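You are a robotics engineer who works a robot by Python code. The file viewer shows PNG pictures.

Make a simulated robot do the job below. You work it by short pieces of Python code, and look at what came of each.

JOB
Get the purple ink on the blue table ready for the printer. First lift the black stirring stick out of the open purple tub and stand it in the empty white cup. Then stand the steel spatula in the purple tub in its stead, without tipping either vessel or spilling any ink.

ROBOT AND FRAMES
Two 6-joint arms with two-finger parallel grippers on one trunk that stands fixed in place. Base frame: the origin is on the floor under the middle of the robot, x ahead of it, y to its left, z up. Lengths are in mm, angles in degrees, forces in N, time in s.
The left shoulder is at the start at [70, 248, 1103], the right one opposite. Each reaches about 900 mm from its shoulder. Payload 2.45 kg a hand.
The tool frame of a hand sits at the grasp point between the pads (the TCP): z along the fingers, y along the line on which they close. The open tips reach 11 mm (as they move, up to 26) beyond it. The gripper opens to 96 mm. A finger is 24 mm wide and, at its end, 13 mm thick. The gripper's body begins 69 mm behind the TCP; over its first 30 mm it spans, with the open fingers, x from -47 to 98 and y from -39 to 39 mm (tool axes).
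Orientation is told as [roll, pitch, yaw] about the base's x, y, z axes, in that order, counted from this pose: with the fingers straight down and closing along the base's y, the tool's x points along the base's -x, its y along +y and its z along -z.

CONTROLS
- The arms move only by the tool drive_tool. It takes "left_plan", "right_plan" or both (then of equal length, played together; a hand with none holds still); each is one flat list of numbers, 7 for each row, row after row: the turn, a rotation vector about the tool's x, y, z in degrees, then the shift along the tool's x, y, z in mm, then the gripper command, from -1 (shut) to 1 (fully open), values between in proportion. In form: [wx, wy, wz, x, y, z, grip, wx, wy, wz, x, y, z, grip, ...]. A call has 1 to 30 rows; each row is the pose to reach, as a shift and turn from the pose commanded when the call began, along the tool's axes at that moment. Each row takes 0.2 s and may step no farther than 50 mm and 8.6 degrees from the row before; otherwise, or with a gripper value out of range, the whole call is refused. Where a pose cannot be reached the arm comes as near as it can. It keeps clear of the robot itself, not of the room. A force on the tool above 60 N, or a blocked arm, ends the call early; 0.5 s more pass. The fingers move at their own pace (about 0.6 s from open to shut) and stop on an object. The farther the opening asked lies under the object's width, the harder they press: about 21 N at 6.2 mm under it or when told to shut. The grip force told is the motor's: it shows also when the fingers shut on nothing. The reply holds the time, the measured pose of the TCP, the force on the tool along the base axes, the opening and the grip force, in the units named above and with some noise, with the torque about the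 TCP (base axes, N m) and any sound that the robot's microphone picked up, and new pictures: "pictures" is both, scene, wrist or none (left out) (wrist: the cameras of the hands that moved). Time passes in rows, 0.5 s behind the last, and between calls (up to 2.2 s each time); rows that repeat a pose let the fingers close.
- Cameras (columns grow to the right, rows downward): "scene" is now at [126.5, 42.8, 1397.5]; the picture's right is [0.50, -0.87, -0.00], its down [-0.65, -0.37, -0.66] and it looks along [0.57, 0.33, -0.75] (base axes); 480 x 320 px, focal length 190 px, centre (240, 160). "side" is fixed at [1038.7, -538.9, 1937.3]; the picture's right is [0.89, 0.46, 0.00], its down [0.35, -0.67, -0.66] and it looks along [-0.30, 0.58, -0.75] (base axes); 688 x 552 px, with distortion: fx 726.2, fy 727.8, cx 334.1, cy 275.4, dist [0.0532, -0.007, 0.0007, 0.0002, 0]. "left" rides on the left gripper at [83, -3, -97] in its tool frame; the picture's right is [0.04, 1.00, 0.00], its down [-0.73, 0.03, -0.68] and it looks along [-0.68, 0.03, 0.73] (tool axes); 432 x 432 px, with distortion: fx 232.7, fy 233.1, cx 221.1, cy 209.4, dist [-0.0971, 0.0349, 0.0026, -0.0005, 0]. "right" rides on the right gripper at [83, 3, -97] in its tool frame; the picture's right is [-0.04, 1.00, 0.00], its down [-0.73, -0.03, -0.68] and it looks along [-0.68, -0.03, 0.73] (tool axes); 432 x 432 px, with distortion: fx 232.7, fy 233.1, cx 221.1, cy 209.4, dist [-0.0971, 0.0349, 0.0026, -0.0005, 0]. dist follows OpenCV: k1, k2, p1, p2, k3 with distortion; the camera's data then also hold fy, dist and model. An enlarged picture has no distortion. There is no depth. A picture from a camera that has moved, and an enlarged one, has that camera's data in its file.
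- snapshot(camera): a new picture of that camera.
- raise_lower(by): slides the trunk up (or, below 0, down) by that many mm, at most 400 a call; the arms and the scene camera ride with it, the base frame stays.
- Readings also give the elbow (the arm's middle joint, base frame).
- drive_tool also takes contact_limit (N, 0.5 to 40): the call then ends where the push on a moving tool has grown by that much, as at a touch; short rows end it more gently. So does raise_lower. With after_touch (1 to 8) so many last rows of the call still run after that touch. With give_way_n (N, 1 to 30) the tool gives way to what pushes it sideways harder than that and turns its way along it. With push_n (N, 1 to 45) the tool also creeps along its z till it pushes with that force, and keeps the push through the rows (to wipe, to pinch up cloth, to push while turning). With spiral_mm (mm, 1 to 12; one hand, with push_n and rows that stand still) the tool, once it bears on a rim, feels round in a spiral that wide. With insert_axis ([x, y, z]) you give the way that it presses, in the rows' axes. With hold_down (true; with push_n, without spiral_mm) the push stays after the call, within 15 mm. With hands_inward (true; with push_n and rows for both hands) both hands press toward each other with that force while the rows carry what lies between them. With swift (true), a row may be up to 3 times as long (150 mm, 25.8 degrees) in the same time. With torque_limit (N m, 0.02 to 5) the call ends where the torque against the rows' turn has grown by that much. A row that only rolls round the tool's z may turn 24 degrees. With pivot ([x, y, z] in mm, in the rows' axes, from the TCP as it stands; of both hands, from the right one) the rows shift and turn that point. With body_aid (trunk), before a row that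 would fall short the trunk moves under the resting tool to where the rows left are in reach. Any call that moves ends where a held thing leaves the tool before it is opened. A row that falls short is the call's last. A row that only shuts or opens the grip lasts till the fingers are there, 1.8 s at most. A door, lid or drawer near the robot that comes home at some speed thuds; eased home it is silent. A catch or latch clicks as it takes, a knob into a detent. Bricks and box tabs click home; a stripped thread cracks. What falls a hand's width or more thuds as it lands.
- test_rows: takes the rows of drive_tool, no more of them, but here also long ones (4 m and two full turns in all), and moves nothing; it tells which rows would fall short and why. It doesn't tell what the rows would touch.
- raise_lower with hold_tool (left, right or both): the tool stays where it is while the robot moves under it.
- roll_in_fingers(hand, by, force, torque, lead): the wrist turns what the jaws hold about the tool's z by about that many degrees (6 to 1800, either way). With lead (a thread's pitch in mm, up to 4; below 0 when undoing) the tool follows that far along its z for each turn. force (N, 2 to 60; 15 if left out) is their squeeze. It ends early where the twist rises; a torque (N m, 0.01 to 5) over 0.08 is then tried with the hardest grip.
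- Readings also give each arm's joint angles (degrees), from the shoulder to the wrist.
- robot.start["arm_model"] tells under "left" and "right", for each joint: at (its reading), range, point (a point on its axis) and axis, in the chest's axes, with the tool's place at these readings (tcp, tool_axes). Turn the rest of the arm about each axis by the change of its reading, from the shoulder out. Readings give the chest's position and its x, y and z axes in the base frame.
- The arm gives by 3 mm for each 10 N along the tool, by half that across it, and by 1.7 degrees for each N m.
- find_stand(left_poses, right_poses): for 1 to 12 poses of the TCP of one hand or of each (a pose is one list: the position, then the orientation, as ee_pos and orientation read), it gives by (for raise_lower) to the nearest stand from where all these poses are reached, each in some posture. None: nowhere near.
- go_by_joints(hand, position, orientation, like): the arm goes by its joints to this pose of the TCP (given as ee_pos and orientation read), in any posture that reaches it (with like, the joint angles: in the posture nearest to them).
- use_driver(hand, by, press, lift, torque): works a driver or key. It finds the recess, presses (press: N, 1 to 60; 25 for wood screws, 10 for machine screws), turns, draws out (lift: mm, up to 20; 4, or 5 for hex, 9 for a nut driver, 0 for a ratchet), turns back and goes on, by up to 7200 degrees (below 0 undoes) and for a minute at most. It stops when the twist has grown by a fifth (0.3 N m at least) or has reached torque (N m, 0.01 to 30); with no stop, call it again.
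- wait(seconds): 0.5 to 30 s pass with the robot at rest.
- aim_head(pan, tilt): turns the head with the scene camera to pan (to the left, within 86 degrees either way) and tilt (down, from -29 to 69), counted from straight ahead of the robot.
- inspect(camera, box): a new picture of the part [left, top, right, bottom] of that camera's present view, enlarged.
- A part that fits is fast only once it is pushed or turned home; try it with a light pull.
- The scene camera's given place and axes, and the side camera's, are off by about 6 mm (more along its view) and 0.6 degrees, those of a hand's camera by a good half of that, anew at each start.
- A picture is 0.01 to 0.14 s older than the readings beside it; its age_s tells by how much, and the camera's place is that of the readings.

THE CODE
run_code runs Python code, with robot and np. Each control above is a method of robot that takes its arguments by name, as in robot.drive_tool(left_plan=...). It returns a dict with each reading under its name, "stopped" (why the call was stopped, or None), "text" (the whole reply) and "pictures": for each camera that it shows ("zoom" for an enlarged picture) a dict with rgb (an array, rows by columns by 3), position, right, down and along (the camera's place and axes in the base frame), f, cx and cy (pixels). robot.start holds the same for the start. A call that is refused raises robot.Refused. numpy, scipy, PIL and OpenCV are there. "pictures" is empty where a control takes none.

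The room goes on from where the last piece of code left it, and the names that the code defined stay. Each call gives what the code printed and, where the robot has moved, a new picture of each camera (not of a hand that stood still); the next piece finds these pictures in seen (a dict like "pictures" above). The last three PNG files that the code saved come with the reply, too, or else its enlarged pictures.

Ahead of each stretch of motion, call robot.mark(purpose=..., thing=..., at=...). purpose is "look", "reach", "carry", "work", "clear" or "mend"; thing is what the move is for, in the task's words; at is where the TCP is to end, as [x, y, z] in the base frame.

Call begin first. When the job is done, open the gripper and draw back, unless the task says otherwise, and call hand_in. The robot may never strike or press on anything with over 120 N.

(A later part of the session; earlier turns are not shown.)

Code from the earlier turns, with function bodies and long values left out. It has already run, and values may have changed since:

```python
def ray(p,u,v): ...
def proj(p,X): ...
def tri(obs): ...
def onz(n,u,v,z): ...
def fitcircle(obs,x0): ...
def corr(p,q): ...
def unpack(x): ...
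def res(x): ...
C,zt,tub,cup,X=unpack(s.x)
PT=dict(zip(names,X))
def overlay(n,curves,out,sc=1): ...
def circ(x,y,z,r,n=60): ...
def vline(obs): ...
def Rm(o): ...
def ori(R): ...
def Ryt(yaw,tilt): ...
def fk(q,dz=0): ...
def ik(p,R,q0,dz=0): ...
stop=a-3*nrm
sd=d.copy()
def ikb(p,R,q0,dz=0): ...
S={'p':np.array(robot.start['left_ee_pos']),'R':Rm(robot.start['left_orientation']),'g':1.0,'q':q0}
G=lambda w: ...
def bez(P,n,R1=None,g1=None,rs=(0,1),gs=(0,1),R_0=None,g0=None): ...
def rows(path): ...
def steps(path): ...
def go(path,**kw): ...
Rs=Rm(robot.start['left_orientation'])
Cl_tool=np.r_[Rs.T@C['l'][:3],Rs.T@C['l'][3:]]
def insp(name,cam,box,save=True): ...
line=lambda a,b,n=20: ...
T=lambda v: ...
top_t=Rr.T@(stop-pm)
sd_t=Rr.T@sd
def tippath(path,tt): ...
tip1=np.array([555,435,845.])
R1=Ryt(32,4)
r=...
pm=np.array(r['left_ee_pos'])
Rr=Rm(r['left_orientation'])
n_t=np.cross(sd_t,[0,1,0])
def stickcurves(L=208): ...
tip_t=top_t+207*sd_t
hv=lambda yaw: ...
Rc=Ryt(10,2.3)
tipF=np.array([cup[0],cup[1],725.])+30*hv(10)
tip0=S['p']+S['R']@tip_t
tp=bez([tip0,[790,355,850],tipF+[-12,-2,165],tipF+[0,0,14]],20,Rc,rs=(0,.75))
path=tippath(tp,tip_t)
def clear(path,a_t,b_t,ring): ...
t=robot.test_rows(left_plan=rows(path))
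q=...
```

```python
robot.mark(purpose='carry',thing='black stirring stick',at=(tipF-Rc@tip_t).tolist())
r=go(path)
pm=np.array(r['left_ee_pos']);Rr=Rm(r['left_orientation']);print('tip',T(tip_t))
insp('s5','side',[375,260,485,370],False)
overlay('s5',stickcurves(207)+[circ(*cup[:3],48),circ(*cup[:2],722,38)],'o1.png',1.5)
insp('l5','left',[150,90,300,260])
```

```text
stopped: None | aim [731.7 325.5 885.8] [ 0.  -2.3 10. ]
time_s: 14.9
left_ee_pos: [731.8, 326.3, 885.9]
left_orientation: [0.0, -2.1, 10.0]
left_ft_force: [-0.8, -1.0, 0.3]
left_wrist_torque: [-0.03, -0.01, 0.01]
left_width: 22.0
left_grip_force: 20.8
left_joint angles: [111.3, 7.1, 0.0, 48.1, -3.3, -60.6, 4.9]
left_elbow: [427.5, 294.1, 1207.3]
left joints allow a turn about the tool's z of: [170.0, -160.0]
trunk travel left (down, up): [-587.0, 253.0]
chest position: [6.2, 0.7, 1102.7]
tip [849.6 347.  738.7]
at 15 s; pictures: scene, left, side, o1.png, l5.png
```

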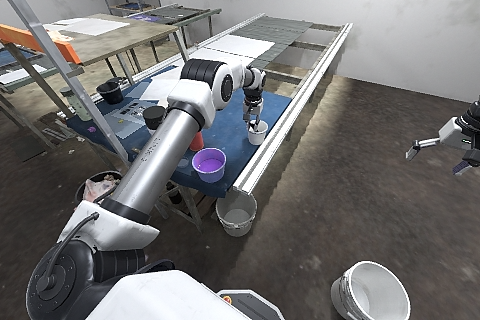

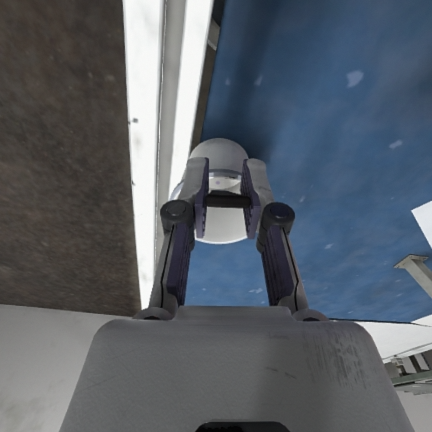

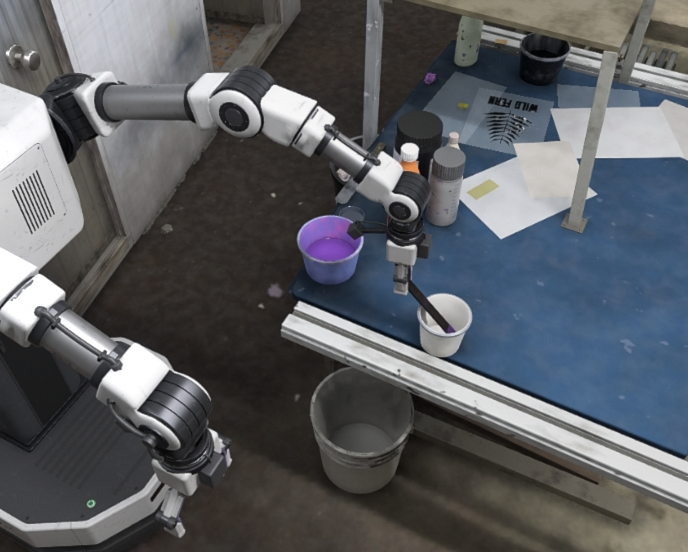

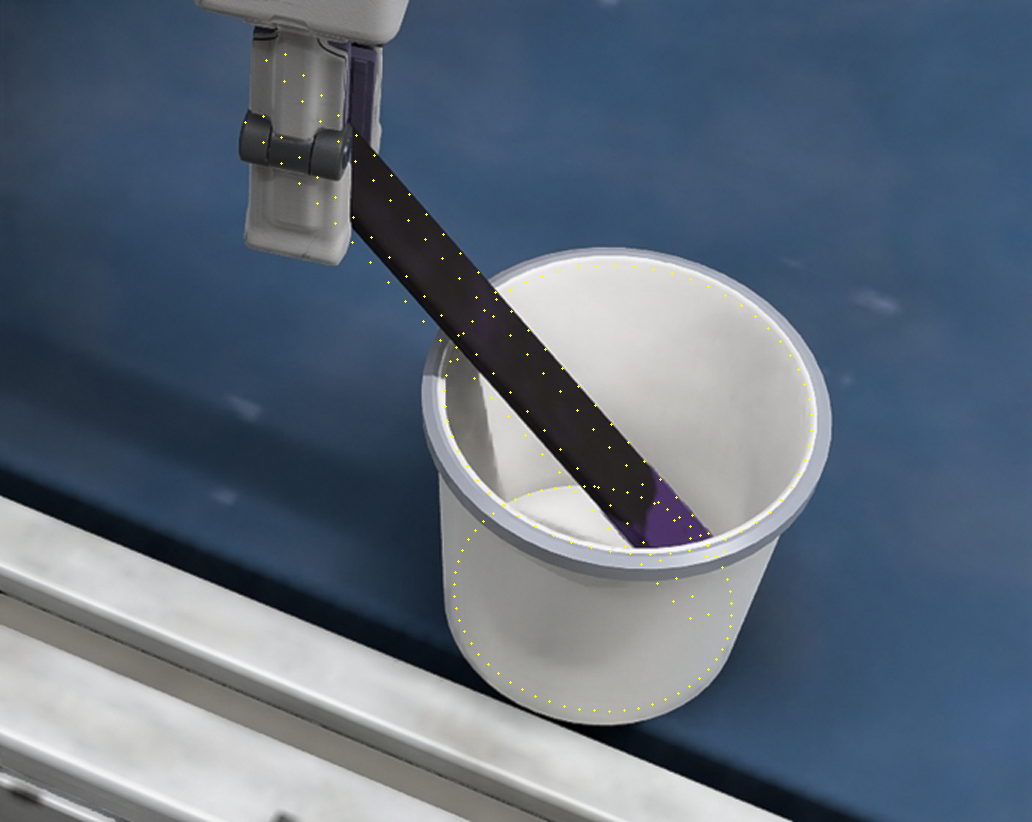

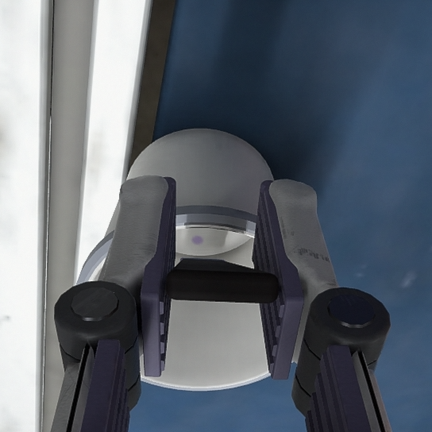

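```python
pF=tipF-Rc@tip_t
r=go(bez([S['p'],pF],5),contact_limit=2.5)
insp('s6','side',[375,260,485,370])
```

```text
stopped: None | aim [731.7 325.5 871.8] [ 0.  -2.3 10. ]
time_s: 16.5
left_ee_pos: [731.4, 325.7, 872.8]
left_orientation: [0.0, -2.2, 10.0]
left_ft_force: [0.5, 0.0, 0.6]
left_wrist_torque: [-0.01, 0.01, -0.03]
left_width: 22.0
left_grip_force: 20.8
left_joint angles: [110.3, 7.1, 0.0, 48.5, -3.2, -59.1, 4.9]
left_elbow: [431.7, 295.4, 1203.8]
left joints allow a turn about the tool's z of: [170.0, -160.0]
trunk travel left (down, up): [-587.0, 253.0]
chest position: [6.1, 0.6, 1102.8]
at 17 s; pictures: scene, left, side, s6.png
```

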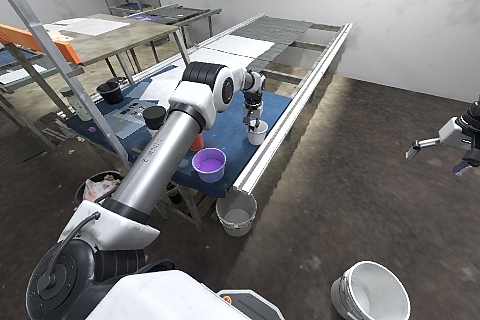

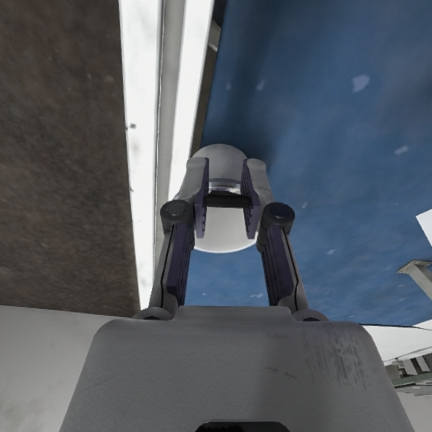

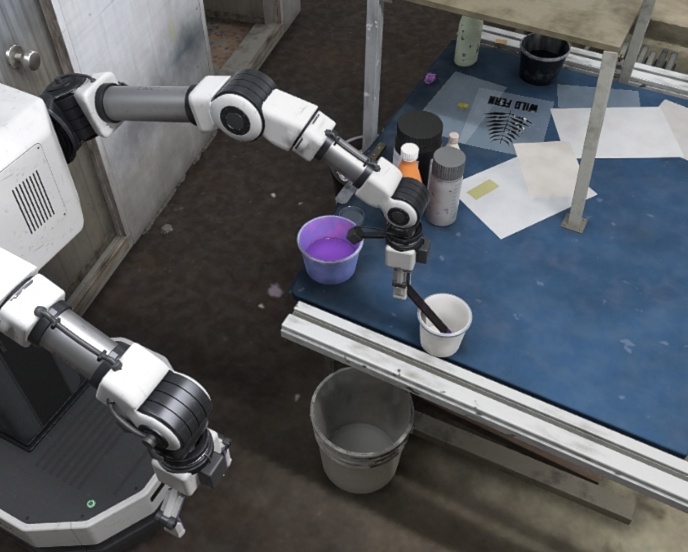

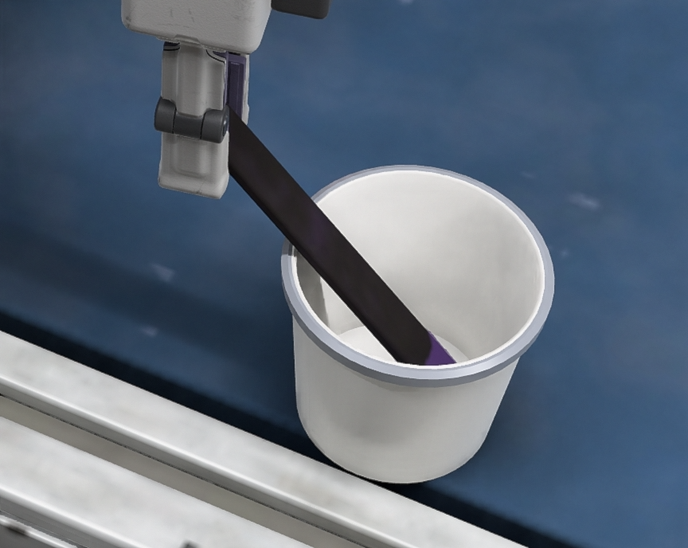

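```python
robot.mark(purpose='clear',thing='black stirring stick',at=pF.tolist())
r=go([(pF,Rc,G(28)),(pF,Rc,G(46))])
insp('s7','side',[375,260,485,370])
insp('l7','left',[150,110,300,270])
```

```text
stopped: None | aim [731.7 325.5 871.8] [ 0.  -2.3 10. ]
time_s: 17.5
left_ee_pos: [732.0, 325.3, 872.8]
left_orientation: [0.1, -2.1, 10.0]
left_ft_force: [0.7, 0.1, 0.1]
left_mean force: [-0.13, -0.1, 0.25]
left_wrist_torque: [-0.01, -0.01, 0.0]
left_width: 46.3
left_grip_force: 0.0
left_joint angles: [110.0, 7.1, 0.0, 47.8, -3.0, -59.7, 4.8]
left_elbow: [430.1, 293.7, 1203.2]
left joints allow a turn about the tool's z of: [170.0, -160.0]
trunk travel left (down, up): [-587.0, 253.0]
chest position: [6.2, 0.7, 1102.7]
at 18 s; pictures: scene, left, side, s7.png, l7.png
```

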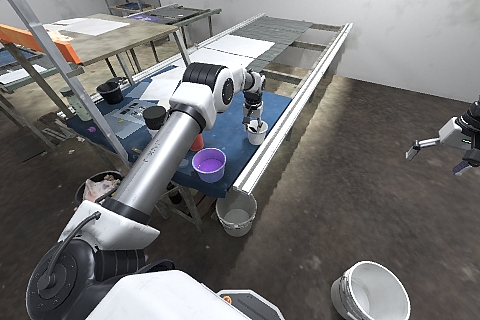

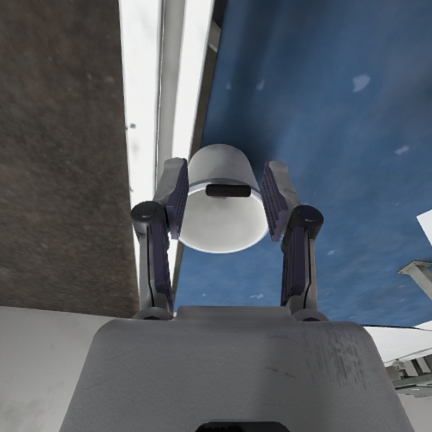

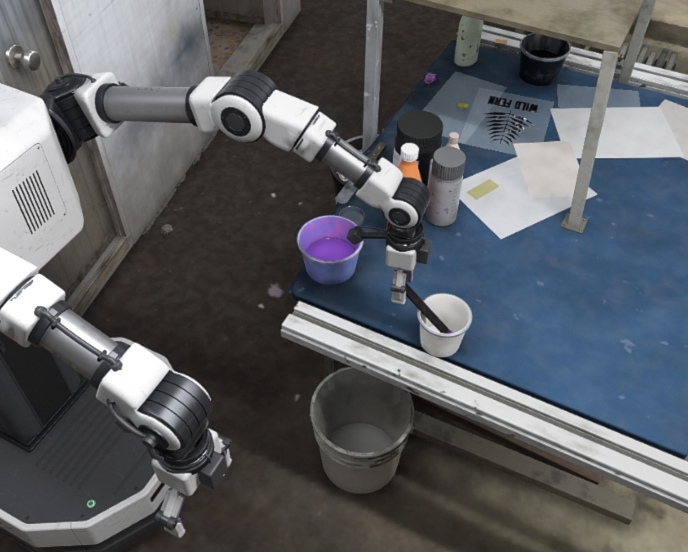

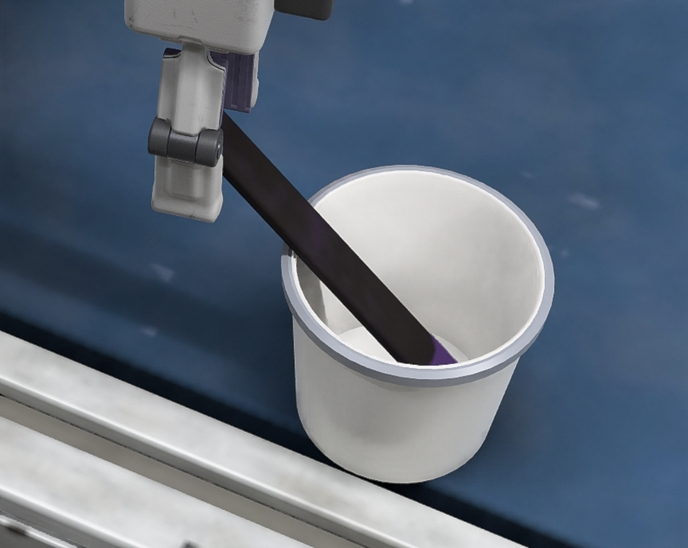

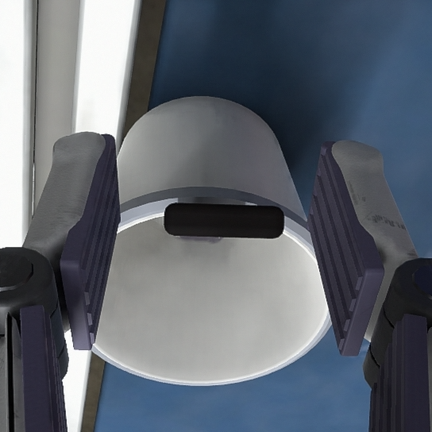

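```python
Rp=Ryt(90,4);pS=np.array([449.6,788,721.0])-26*Rp[:,2];preS=pS-45*Rp[:,2]
p0=S['p']
path=bez([p0,p0+[-5,0,150],[560,350,950],[400,450,960],[430,740,950],preS-70*Rp[:,2],preS],24,Rp,G(46),rs=(.09,.8))
def handpts(p,R,w=46):
    P=[[x,y*(w/2+14),z] for x in(-12,12) for y in(-1,1) for z in(26,0)]+[[x,y*(w/2+22),-20] for x in(-14,14) for y in(-1,1)]
    P+=[[x,y,z] for x in(-50,0,35) for y in(-42,0,42) for z in(-69,-110,-150)]+[[x,y,z] for x in(70,118) for y in(-25,25) for z in(-80,-135)]
    P+=[[x,y,z] for x in(-50,0,50) for y in(-50,0,50) for z in(-170,-206,-255)]
    return p+np.array(P)@R.T
OB={'bottle':(623,586,38,972),'jar':(580,758,56,900),'post':(400,875,28,2000),'tub':(523.4,421,72,807),'cup':(820.5,341,54,808),'dish':(499,572,29,736)}
def obst(P):
    o={}
    for k,(x,y,rr,zz) in OB.items():
        a=np.hypot(P[:,0]-x,P[:,1]-y)-rr;b=P[:,2]-zz
        o[k]=int(np.where((a>0)&(b>0),np.hypot(a,b),np.maximum(a,b)).min())
    a=845-P[:,1];b=1100-P[:,2];o['shelf']=int(np.maximum(a,b).min())
    return o
print(steps(path));q=S['q']
for p,R,_ in path:
    q,e_=ikb(p,R,q);print(p,q.round(),obst(handpts(p,R)))
print(robot.test_rows(left_plan=rows(path))['text'])
```

```text
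(np.float64(46.534166307044906), np.float64(7.354969533987954))
[731.6 325.5 874.8] [109.   7.   0.  46.  -3. -61.   5.] {'bottle': 196, 'jar': 355, 'post': 546, 'tub': 134, 'cup': 51, 'dish': 295, 'shelf': 462}
[730.8 325.6 883.9] [110.   7.   0.  46.  -3. -61.   5.] {'bottle': 196, 'jar': 355, 'post': 546, 'tub': 137, 'cup': 59, 'dish': 298, 'shelf': 462}
[728.1 326.  898.6] [112.   7.   0.  48.  -3. -62.   5.] {'bottle': 195, 'jar': 354, 'post': 544, 'tub': 140, 'cup': 73, 'dish': 302, 'shelf': 462}
[720.5 327.3 917.7] [115.   7.   0.  51.  -4. -62.   5.] {'bottle': 191, 'jar': 352, 'post': 540, 'tub': 144, 'cup': 93, 'dish': 306, 'shelf': 460}
[704.2 331.2 937.2] [120.   8.   0.  58.  -5. -60.   7.] {'bottle': 183, 'jar': 347, 'post': 530, 'tub': 144, 'cup': 115, 'dish': 304, 'shelf': 456}
[678.5 339.4 951.8] [126.  10.   0.  67.  -7. -56.  12.] {'bottle': 169, 'jar': 336, 'post': 517, 'tub': 137, 'cup': 137, 'dish': 295, 'shelf': 445}
[647.1 352.6 959.9] [131.  12.   0.  76. -11. -52.  19.] {'bottle': 150, 'jar': 317, 'post': 499, 'tub': 131, 'cup': 157, 'dish': 279, 'shelf': 430}
[613.4 371.4 963.1] [136.  16.   0.  85. -16. -49.  27.] {'bottle': 132, 'jar': 295, 'post': 467, 'tub': 129, 'cup': 179, 'dish': 259, 'shelf': 410}
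[579.5 396.  963. ] [140.  21.   0.  92. -24. -46.  37.] {'bottle': 113, 'jar': 270, 'post': 426, 'tub': 129, 'cup': 203, 'dish': 237, 'shelf': 384}
[547.4 426.2 960.5] [144.  27.   0.  97. -33. -46.  48.] {'bottle': 101, 'jar': 245, 'post': 383, 'tub': 126, 'cup': 231, 'dish': 216, 'shelf': 354}
[518.6 461.4 956.3] [148.  36.   0. 100. -44. -48.  59.] {'bottle': 96, 'jar': 220, 'post': 339, 'tub': 122, 'cup': 262, 'dish': 200, 'shelf': 320}
[494.1 500.6 950.6] [152.  44.   0. 101. -54. -53.  68.] {'bottle': 78, 'jar': 196, 'post': 294, 'tub': 116, 'cup': 295, 'dish': 190, 'shelf': 283}
[474.6 542.2 943.3] [155.  53.   0. 100. -62. -59.  75.] {'bottle': 69, 'jar': 174, 'post': 251, 'tub': 112, 'cup': 327, 'dish': 182, 'shelf': 243}
[460.  584.6 934.4] [158.  61.   0.  97. -68. -64.  79.] {'bottle': 78, 'jar': 134, 'post': 208, 'tub': 124, 'cup': 356, 'dish': 171, 'shelf': 203}
[450.2 626.3 923.7] [159.  66.   0.  92. -71. -68.  81.] {'bottle': 94, 'jar': 99, 'post': 168, 'tub': 149, 'cup': 386, 'dish': 161, 'shelf': 165}
[444.5 665.7 910.8] [157.  69.   0.  85. -71. -68.  81.] {'bottle': 107, 'jar': 71, 'post': 132, 'tub': 180, 'cup': 400, 'dish': 157, 'shelf': 130}
[442.3 701.3 895.6] [152.  68.   0.  78. -67. -66.  80.] {'bottle': 117, 'jar': 49, 'post': 100, 'tub': 186, 'cup': 404, 'dish': 161, 'shelf': 101}
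[442.6 731.5 877.9] [144.  67.   0.  70. -61. -63.  72.] {'bottle': 118, 'jar': 37, 'post': 70, 'tub': 188, 'cup': 413, 'dish': 167, 'shelf': 74}
[444.5 754.9 858. ] [136.  65.   0.  63. -52. -59.  64.] {'bottle': 121, 'jar': 34, 'post': 47, 'tub': 190, 'cup': 419, 'dish': 173, 'shelf': 54}
[446.8 770.3 837.3] [127.  63.   0.  57. -43. -57.  58.] {'bottle': 123, 'jar': 32, 'post': 31, 'tub': 189, 'cup': 422, 'dish': 176, 'shelf': 42}
[448.5 778.4 818.5] [121.  61.   0.  53. -36. -55.  53.] {'bottle': 125, 'jar': 30, 'post': 23, 'tub': 186, 'cup': 422, 'dish': 164, 'shelf': 34}
[449.4 781.7 803.9] [116.  60.   0.  50. -31. -54.  51.] {'bottle': 125, 'jar': 30, 'post': 20, 'tub': 183, 'cup': 421, 'dish': 152, 'shelf': 38}
[449.6 782.8 794.9] [114.  59.   0.  49. -28. -53.  49.] {'bottle': 125, 'jar': 29, 'post': 19, 'tub': 181, 'cup': 420, 'dish': 144, 'shelf': 47}
[449.6 783.  791.8] [113.  59.   0.  49. -28. -53.  49.] {'bottle': 126, 'jar': 29, 'post': 19, 'tub': 180, 'cup': 420, 'dish': 141, 'shelf': 50}
every row is in reach
at 18 s; pictures: scene, side
```

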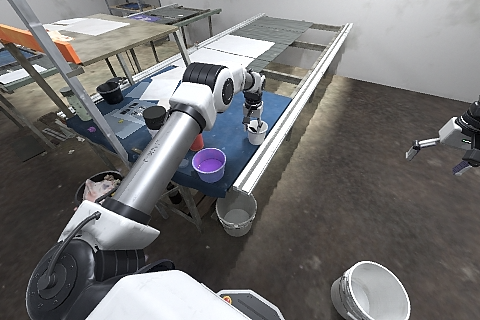

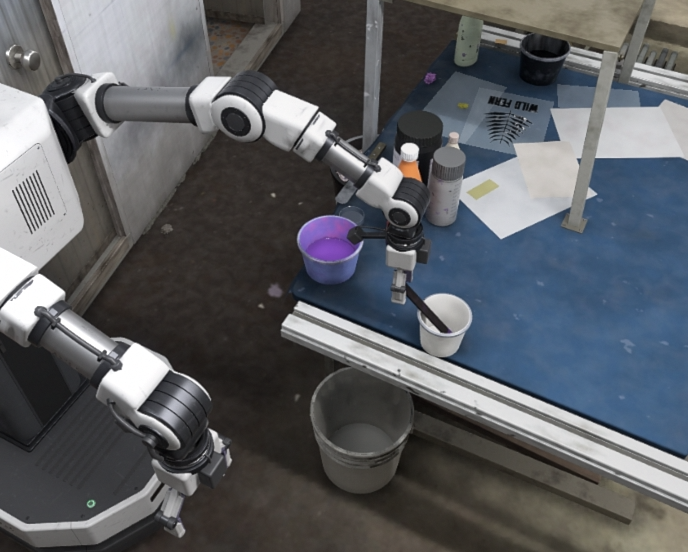

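```python
Rp=Ryt(90,5);pS=np.array([449.6,785,721.0])-26*Rp[:,2];preS=pS-45*Rp[:,2]
path=bez([p0,p0+[-5,0,150],[560,350,950],[400,450,960],[430,735,945],preS-70*Rp[:,2],preS],25,Rp,G(46),rs=(.09,.8))
print(steps(path))
robot.mark(purpose='reach',thing='steel spatula',at=pS.tolist())
r=go(path)
pm=np.array(r['left_ee_pos']);Rr=Rm(r['left_orientation'])
insp('l8','left',[110,0,340,230],False)
overlay('l8',[np.array([PT['riv1'],PT['riv2'],PT['riv3'],PT['T1']])],'o1.png',2)
insp('s8','side',[310,100,420,220])
```

```text
(np.float64(44.465325574835326), np.float64(7.078339787413837))
stopped: None | aim [449.6 778.8 791.7] [ 0. -5. 90.]
time_s: 23.7
left_ee_pos: [448.9, 777.6, 790.5]
left_orientation: [-0.1, -4.9, 90.1]
left_ft_force: [-0.5, -0.5, -0.1]
left_wrist_torque: [-0.05, -0.01, 0.03]
left_width: 46.3
left_grip_force: 0.0
left_joint angles: [117.9, 61.0, 0.0, 54.0, -34.9, -51.2, 53.8]
left_elbow: [243.6, 575.8, 1161.4]
left joints allow a turn about the tool's z of: [220.0, -120.0]
trunk travel left (down, up): [-587.0, 253.0]
chest position: [3.6, 2.8, 1103.1]
at 24 s; pictures: scene, left, side, o1.png, s8.png
```

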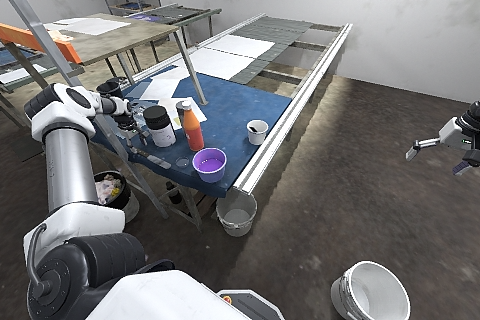

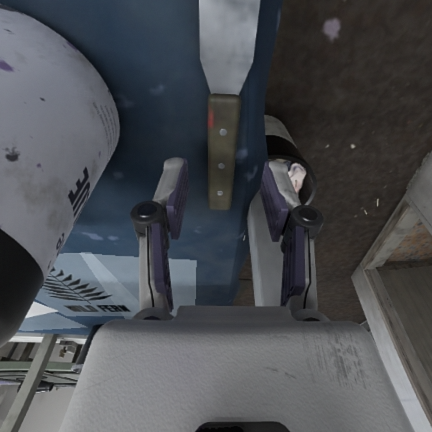

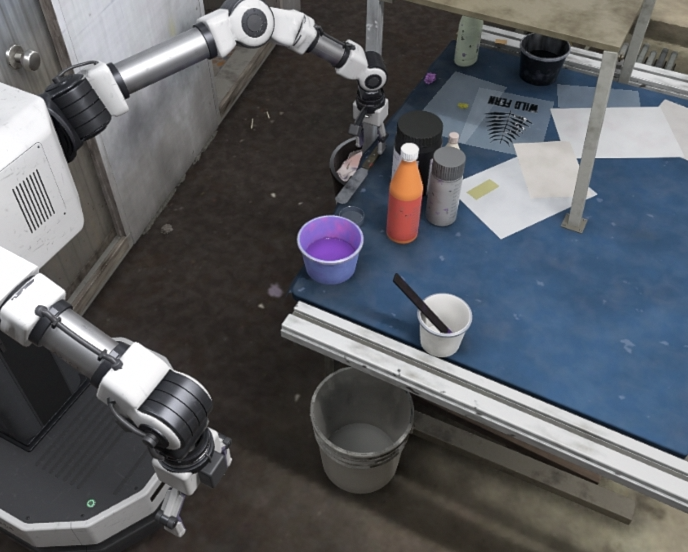

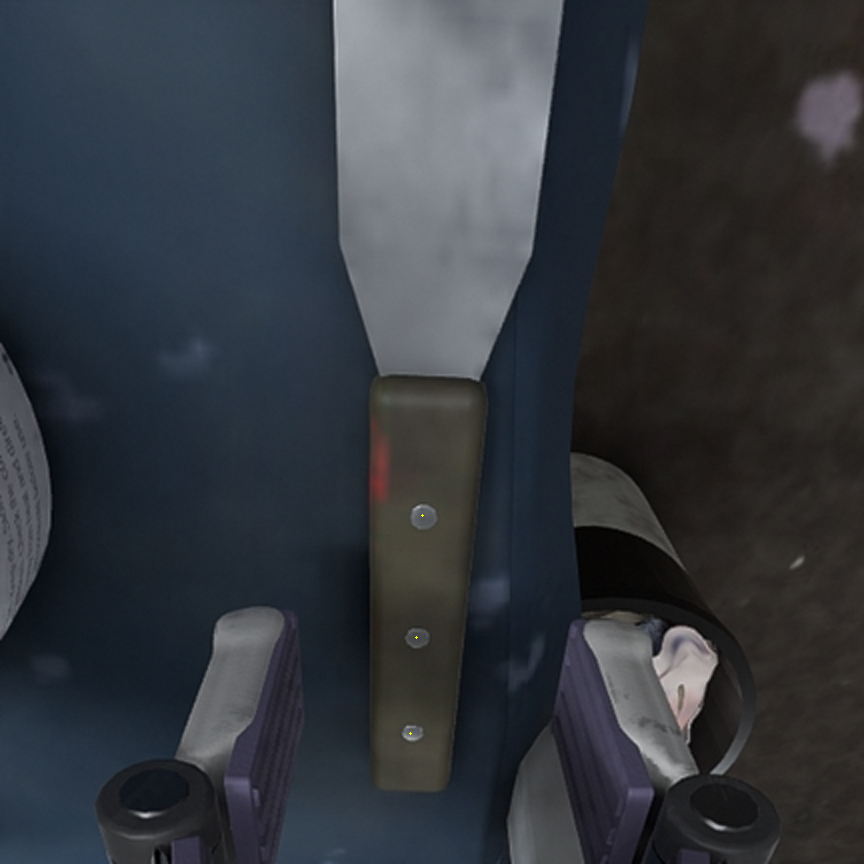

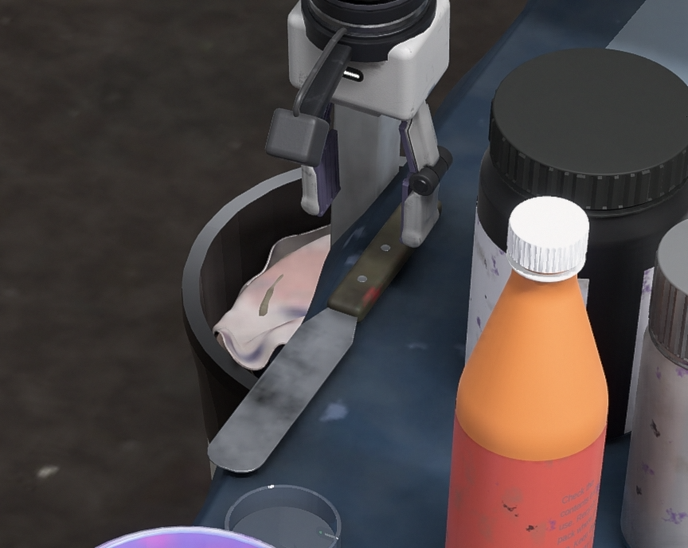

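```python
h2=lambda u,v:((u+.5)/2-.5,(v+.5)/2-.5)
print('neck A',tri([('l8',*h2(340,245)),('l4',*h2(343,452)),('s_spat',354,272),('l_spat',243,239)]))
print('neck B',tri([('l8',*h2(532,252)),('l4',*h2(452,378)),('s_spat',299,254),('l_spat',268,180)]))
print('shoulder',onz('l8',*h2(379,376),724.5),onz('l8',*h2(481,379),724.5))
print('tip',onz('l4',*h2(118,207),724.5),onz('l_spat',44.5,210,724.5),onz('s_spat',215,412,724.5),onz('h_spat',293,228,724.5))
print('tip low',onz('l4',*h2(118,207),719),onz('l_spat',44.5,210,719),onz('s_spat',215,412,719),onz('h_spat',293,228,719))
pS=pS+[-.1,0,.3]
r=go(bez([S['p'],pS],6,Rp,G(36))+[(pS,Rp,G(24)),(pS,Rp,-1)])
insp('l9','left',[110,20,340,250])
insp('s9','side',[310,110,420,220])
```

```text
neck A (array([464.9, 725.8, 724.5]), array([0.7, 1.3, 0.9, 0.9]))
neck B (array([433.4, 725.6, 723.8]), array([0.7, 1.2, 1.5, 0.4]))
shoulder [458.4 745.3 724.5] [439.7 745.1 724.5]
tip [450.3 604.2 724.5] [454.  605.3 724.5] [450.1 604.1 724.5] [447.9 602.7 724.5]
tip low [451.5 608.6 719. ] [455.6 607.1 719. ] [447.4 609.3 719. ] [450.5 607.2 719. ]
stopped: None | aim [449.5 782.7 747.2] [ 0. -5. 90.]
time_s: 26.1
left_ee_pos: [448.3, 782.5, 748.7]
left_orientation: [0.0, -4.8, 90.1]
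left_ft_force: [0.5, 0.1, -0.2]
left_mean force: [-0.01, -0.23, -0.27]
left_wrist_torque: [-0.06, -0.03, 0.0]
left_width: 0.0
left_grip_force: 16.7
left_joint angles: [105.8, 58.0, 0.0, 47.9, -21.4, -48.4, 46.5]
left_elbow: [269.9, 566.9, 1125.8]
left joints allow a turn about the tool's z of: [220.0, -120.0]
trunk travel left (down, up): [-587.0, 253.0]
chest position: [3.7, 2.8, 1103.0]
at 26 s; pictures: scene, left, side, l9.png, s9.png
```

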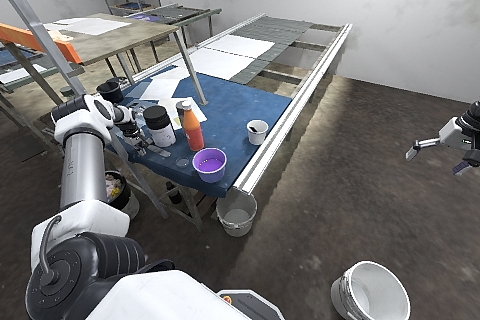

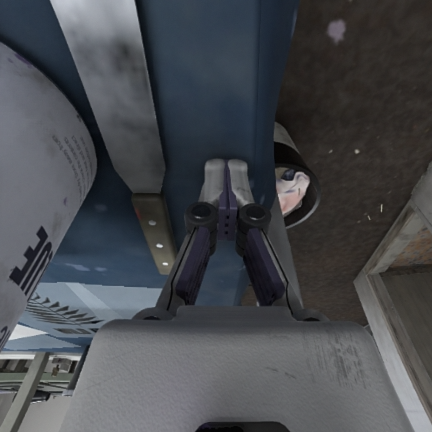

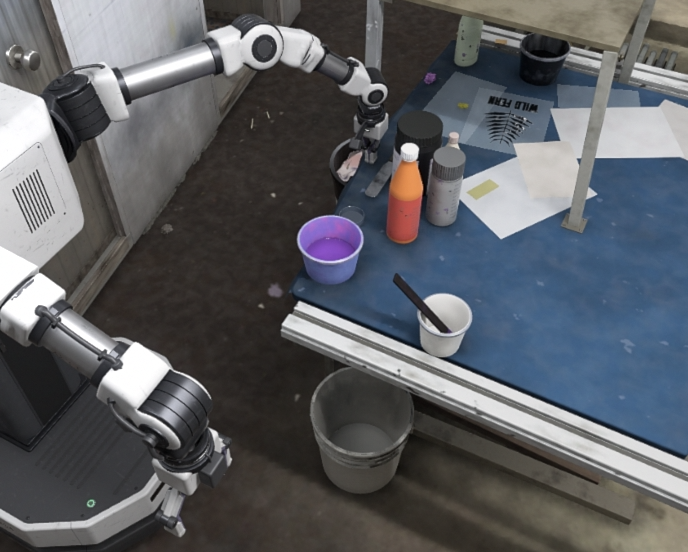

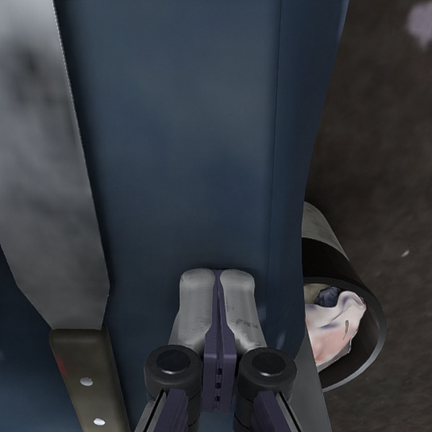

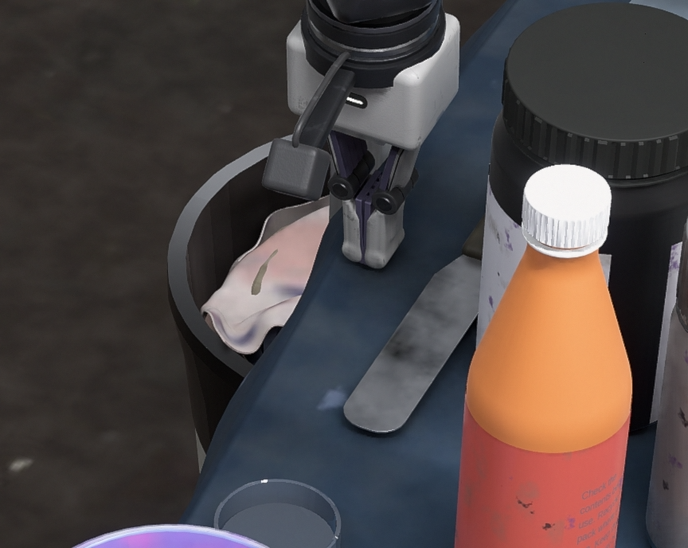

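```python
pm=np.array(r['left_ee_pos']);Rr=Rm(r['left_orientation'])
insp('l10','left',[100,140,270,310],False)
overlay('l10',[line(T([x,0,0]),T([x,0,30]),7) for x in(-12,12)],'o1.png',2)
insp('s10','side',[350,135,410,200],False)
overlay('s10',[line(T([x,0,0]),T([x,0,30]),7) for x in(12,)],'o2.png',1.5)
insp('h10','scene',[115,115,185,175],False)
overlay('h10',[line(T([x,0,0]),T([x,0,30]),7) for x in(12,)],'o3.png',2)
```

```text
at 26 s; pictures: o1.png, o2.png, o3.png
```

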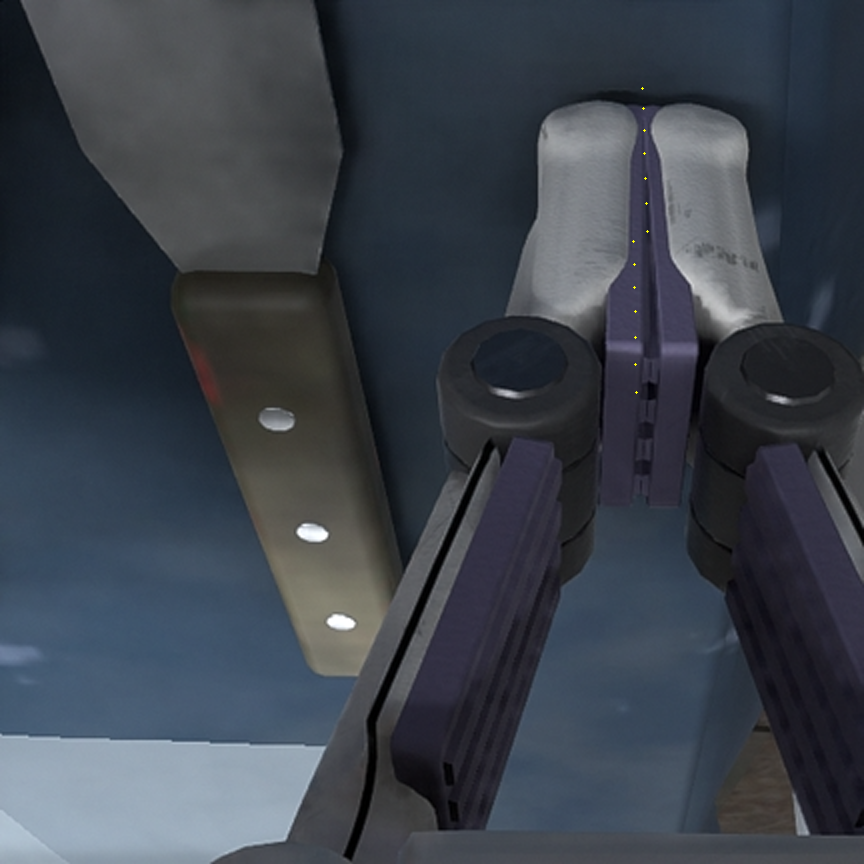

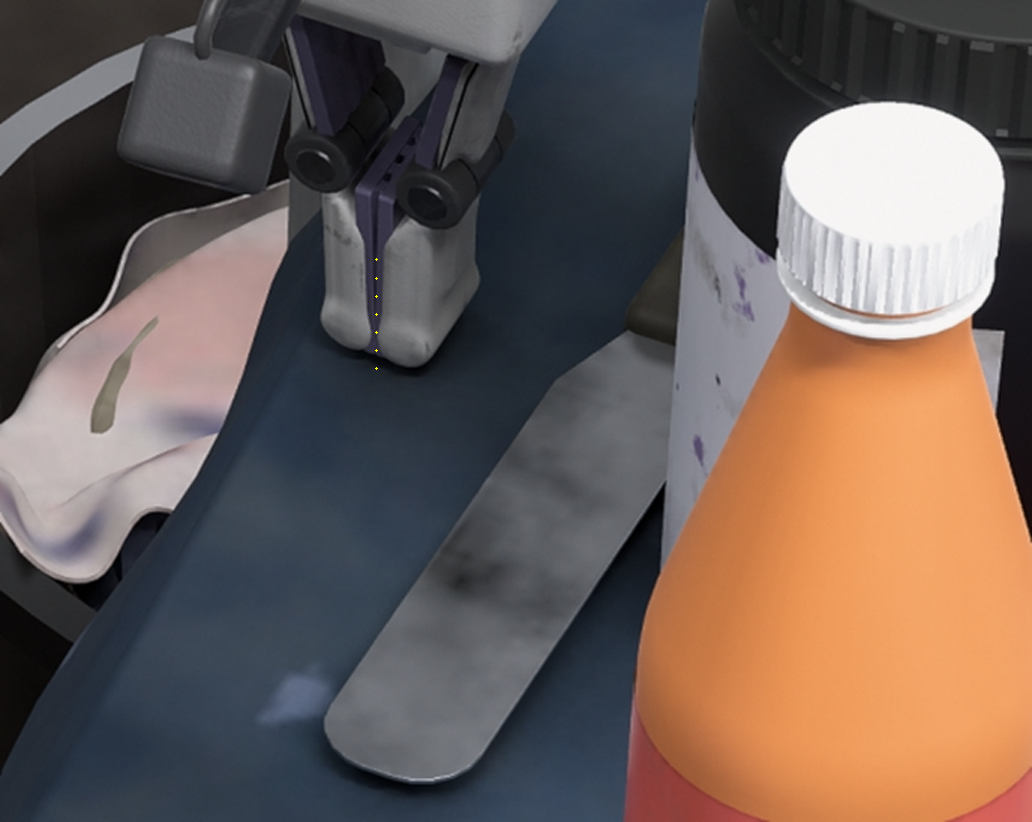

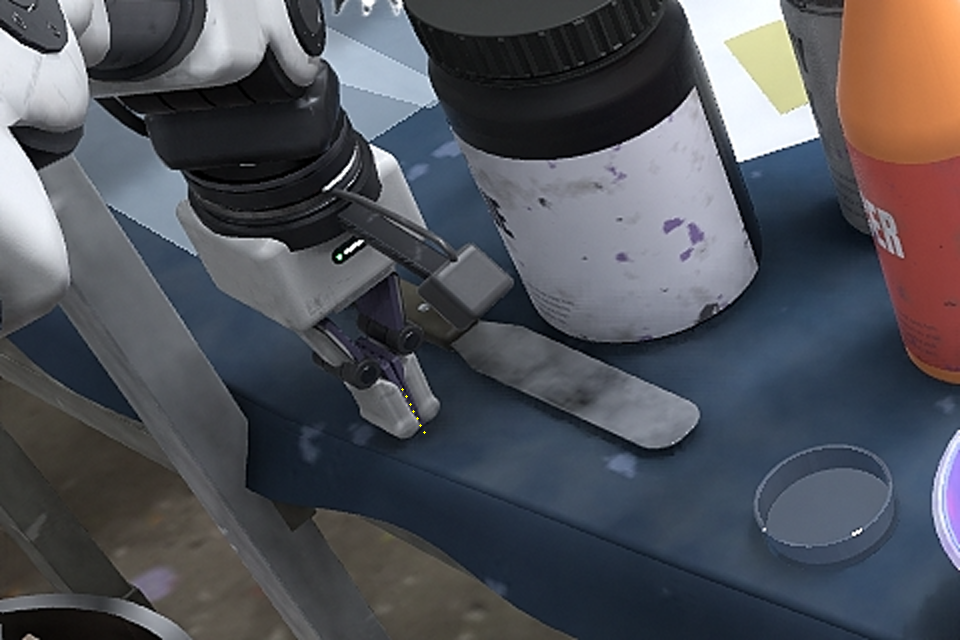

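```python
h15=lambda u,v:((u+.5)/1.5-.5,(v+.5)/1.5-.5)
for z in(729,730.7,732.5):
    rv=np.array([onz('l10',*h2(*q),z) for q in[(276.5,419),(312,532.5),(341,622)]]);print(z,rv,np.linalg.norm(np.diff(rv,axis=0),axis=1))
for z in(729,730.7,732.5):
    rv=np.array([onz('l8',*h2(*q),z) for q in[(424,516.5),(417.5,637.5),(412.5,733)]]);print(z,np.linalg.norm(np.diff(rv,axis=0),axis=1))
print('neck B',tri([('l10',*h2(343,150)),('s10',*h15(555,381)),('h10',*h2(467,368))]))
print('neck A',tri([('l10',*h2(81,148)),('h10',*h2(521,325))]))
print('shoulder',onz('l10',*h2(181,270),724.4),onz('l10',*h2(318,274),724.4))
print('tip',onz('s10',*h15(385,777),724.4),onz('h10',*h2(687,437),724.4))
print('jar base',[onz('h10',*h2(*q),zt) for q in[(555,328),(620,342),(700,325),(757,272)]])
print('jar base 0',[onz('h_spat',*q,zt) for q in[(225,112),(258,119),(300,110),(326,80)]])
sl=corr(seen['left'],np.r_[S['R']@Cl_tool[:3],S['R']@Cl_tool[3:]])
print('jar base l',[onz(sl,*q,zt) for q in[(96,163),(80,112),(45,70),(5,45)]])
print(r['text'])
insp('s11','side',[380,100,480,200])
insp('h11','scene',[135,95,185,150])
```

```text
729 [[501.2 827.1 729. ]
 [500.7 857.8 729. ]
 [499.9 888.2 729. ]] [30.7 30.5]
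730.7 [[500.5 825.  730.7]
 [500.  855.2 730.7]
 [499.2 885.2 730.7]] [30.2 30. ]
732.5 [[499.8 822.8 732.5]
 [499.2 852.5 732.5]
 [498.5 882.  732.5]] [29.7 29.5]
729 [30.2 30.3]
730.7 [29.9 29.9]
732.5 [29.5 29.6]
neck B (array([484.9, 779.7, 724.2]), array([0.7, 0.5, 0.9]))
neck A (array([518. , 780.3, 724.4]), array([0., 0.]))
shoulder [510.6 800.8 724.4] [491.8 800.7 724.4]
tip [505.5 658.6 724.4] [502.3 658.1 724.4]
jar base [array([528.1, 770.8, 718.4]), array([536.5, 736.1, 718.4]), array([564.2, 710.6, 718.4]), array([606.6, 712.5, 718.4])]
jar base 0 [array([527.2, 768.4, 718.4]), array([535.8, 733.3, 718.4]), array([565. , 706.6, 718.4]), array([610.1, 714.1, 718.4])]
jar base l [array([532.3, 780.7, 718.4]), array([529.6, 746.4, 718.4]), array([538.8, 725.3, 718.4]), array([551.5, 715.7, 718.4])]
time_s: 26.1
left_ee_pos: [448.3, 782.5, 748.7]
left_orientation: [0.0, -4.8, 90.1]
left_ft_force: [0.5, 0.1, -0.2]
left_mean force: [-0.01, -0.23, -0.27]
left_wrist_torque: [-0.06, -0.03, 0.0]
left_width: 0.0
left_grip_force: 16.7
left_joint angles: [105.8, 58.0, 0.0, 47.9, -21.4, -48.4, 46.5]
left_elbow: [269.9, 566.9, 1125.8]
right_ee_pos: [681.0, -247.2, 1010.7]
right_orientation: [-0.2, 0.1, 0.0]
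right_ft_force: [0.7, -0.1, -0.1]
right_mean force: [0.06, 0.07, -0.06]
right_wrist_torque: [0.0, 0.02, 0.0]
right_width: 96.1
right_grip_force: 0.0
right_joint angles: [129.7, 0.1, 0.0, 64.1, -0.1, -65.5, 0.0]
right_elbow: [379.7, -248.1, 1318.4]
left joints allow a turn about the tool's z of: [220.0, -120.0]
trunk travel left (down, up): [-587.0, 253.0]
chest position: [3.7, 2.8, 1103.0]
chest axes: [[1.0, 0.0, -0.0041], [0.0, 1.0, -0.002], [0.0041, 0.002, 1.0]]
head pan, tilt: [29.8, 48.7]
at 26 s; pictures: s11.png, h11.png
```

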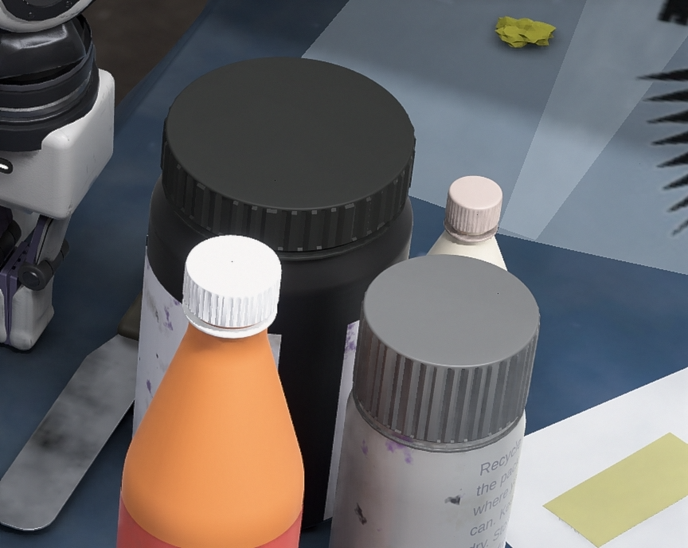

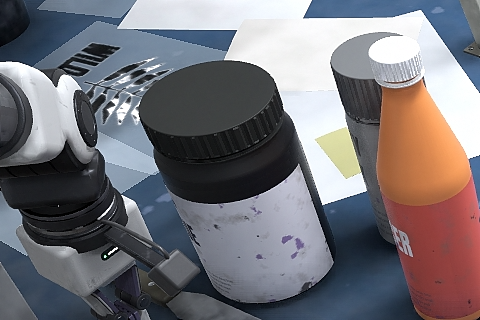

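```python
import itertools
def boxcurves(c,ax,h,n=8):
    out=[]
    for i in range(3):
        j,k=[m for m in range(3) if m!=i]
        for a,b in itertools.product((-1,1),repeat=2):
            o=c+a*h[j]*ax[j]+b*h[k]*ax[k];out.append(np.linspace(o-h[i]*ax[i],o+h[i]*ax[i],n))
    return np.vstack(out)
cax=np.array([[.04,1,0],[-.73,.03,-.68],[-.68,.03,.73]])
CAM=boxcurves(np.array([83,-3,-97.])-12*cax[2],cax,[12,12,12])
BODY=boxcurves(np.array([0,0,-95.]),np.eye(3),[30,38,26],14)
W=lambda P,p,R:p+P@R.T
insp('s12','side',[335,90,405,160],False)
overlay('s12',[W(CAM,pm,Rr),W(BODY,pm,Rr)],'o1.png',1.5)
overlay('s_lh',[W(CAM,np.array(robot.start['left_ee_pos']),Rs),W(BODY,np.array(robot.start['left_ee_pos']),Rs)],'o2.png',1.5)
overlay('h10',[W(CAM,pm,Rr),W(BODY,pm,Rr)],'o3.png',2)
print('jar lid',fitcircle({'s11':[(165,125),(290,57),(414,135),(290,205),(210,185),(370,75)],'h11':[(139,105),(215,60),(275,90),(200,135),(165,72),(250,122)]},[580,760,895,52]))
print('jar base',fitcircle({'h10':[h2(555,328),h2(620,342),h2(700,325),h2(757,272)],'l_spat':[(245,334),(135,395),(180,350)],'l4':[h2(110,594),h2(200,605),h2(10,625)]},[580,760,718,52]))
```

```text
jar lid (array([579.3, 757.7, 900.2,  52.3]), array([-0.2, -1.1, -0.4, -3.1, -1.6,  1.1, -1.7, -1. ,  0.7,  0.3,  2.7,
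        4.3]))
jar base (array([578.7, 756.1, 725.5,  55.1]), array([ 0.2, -1.2,  0.7,  0.4, -0.4, -0.7,  0.5,  1.3,  0.3, -1. ]))
at 26 s; pictures: o1.png, o2.png, o3.png
```

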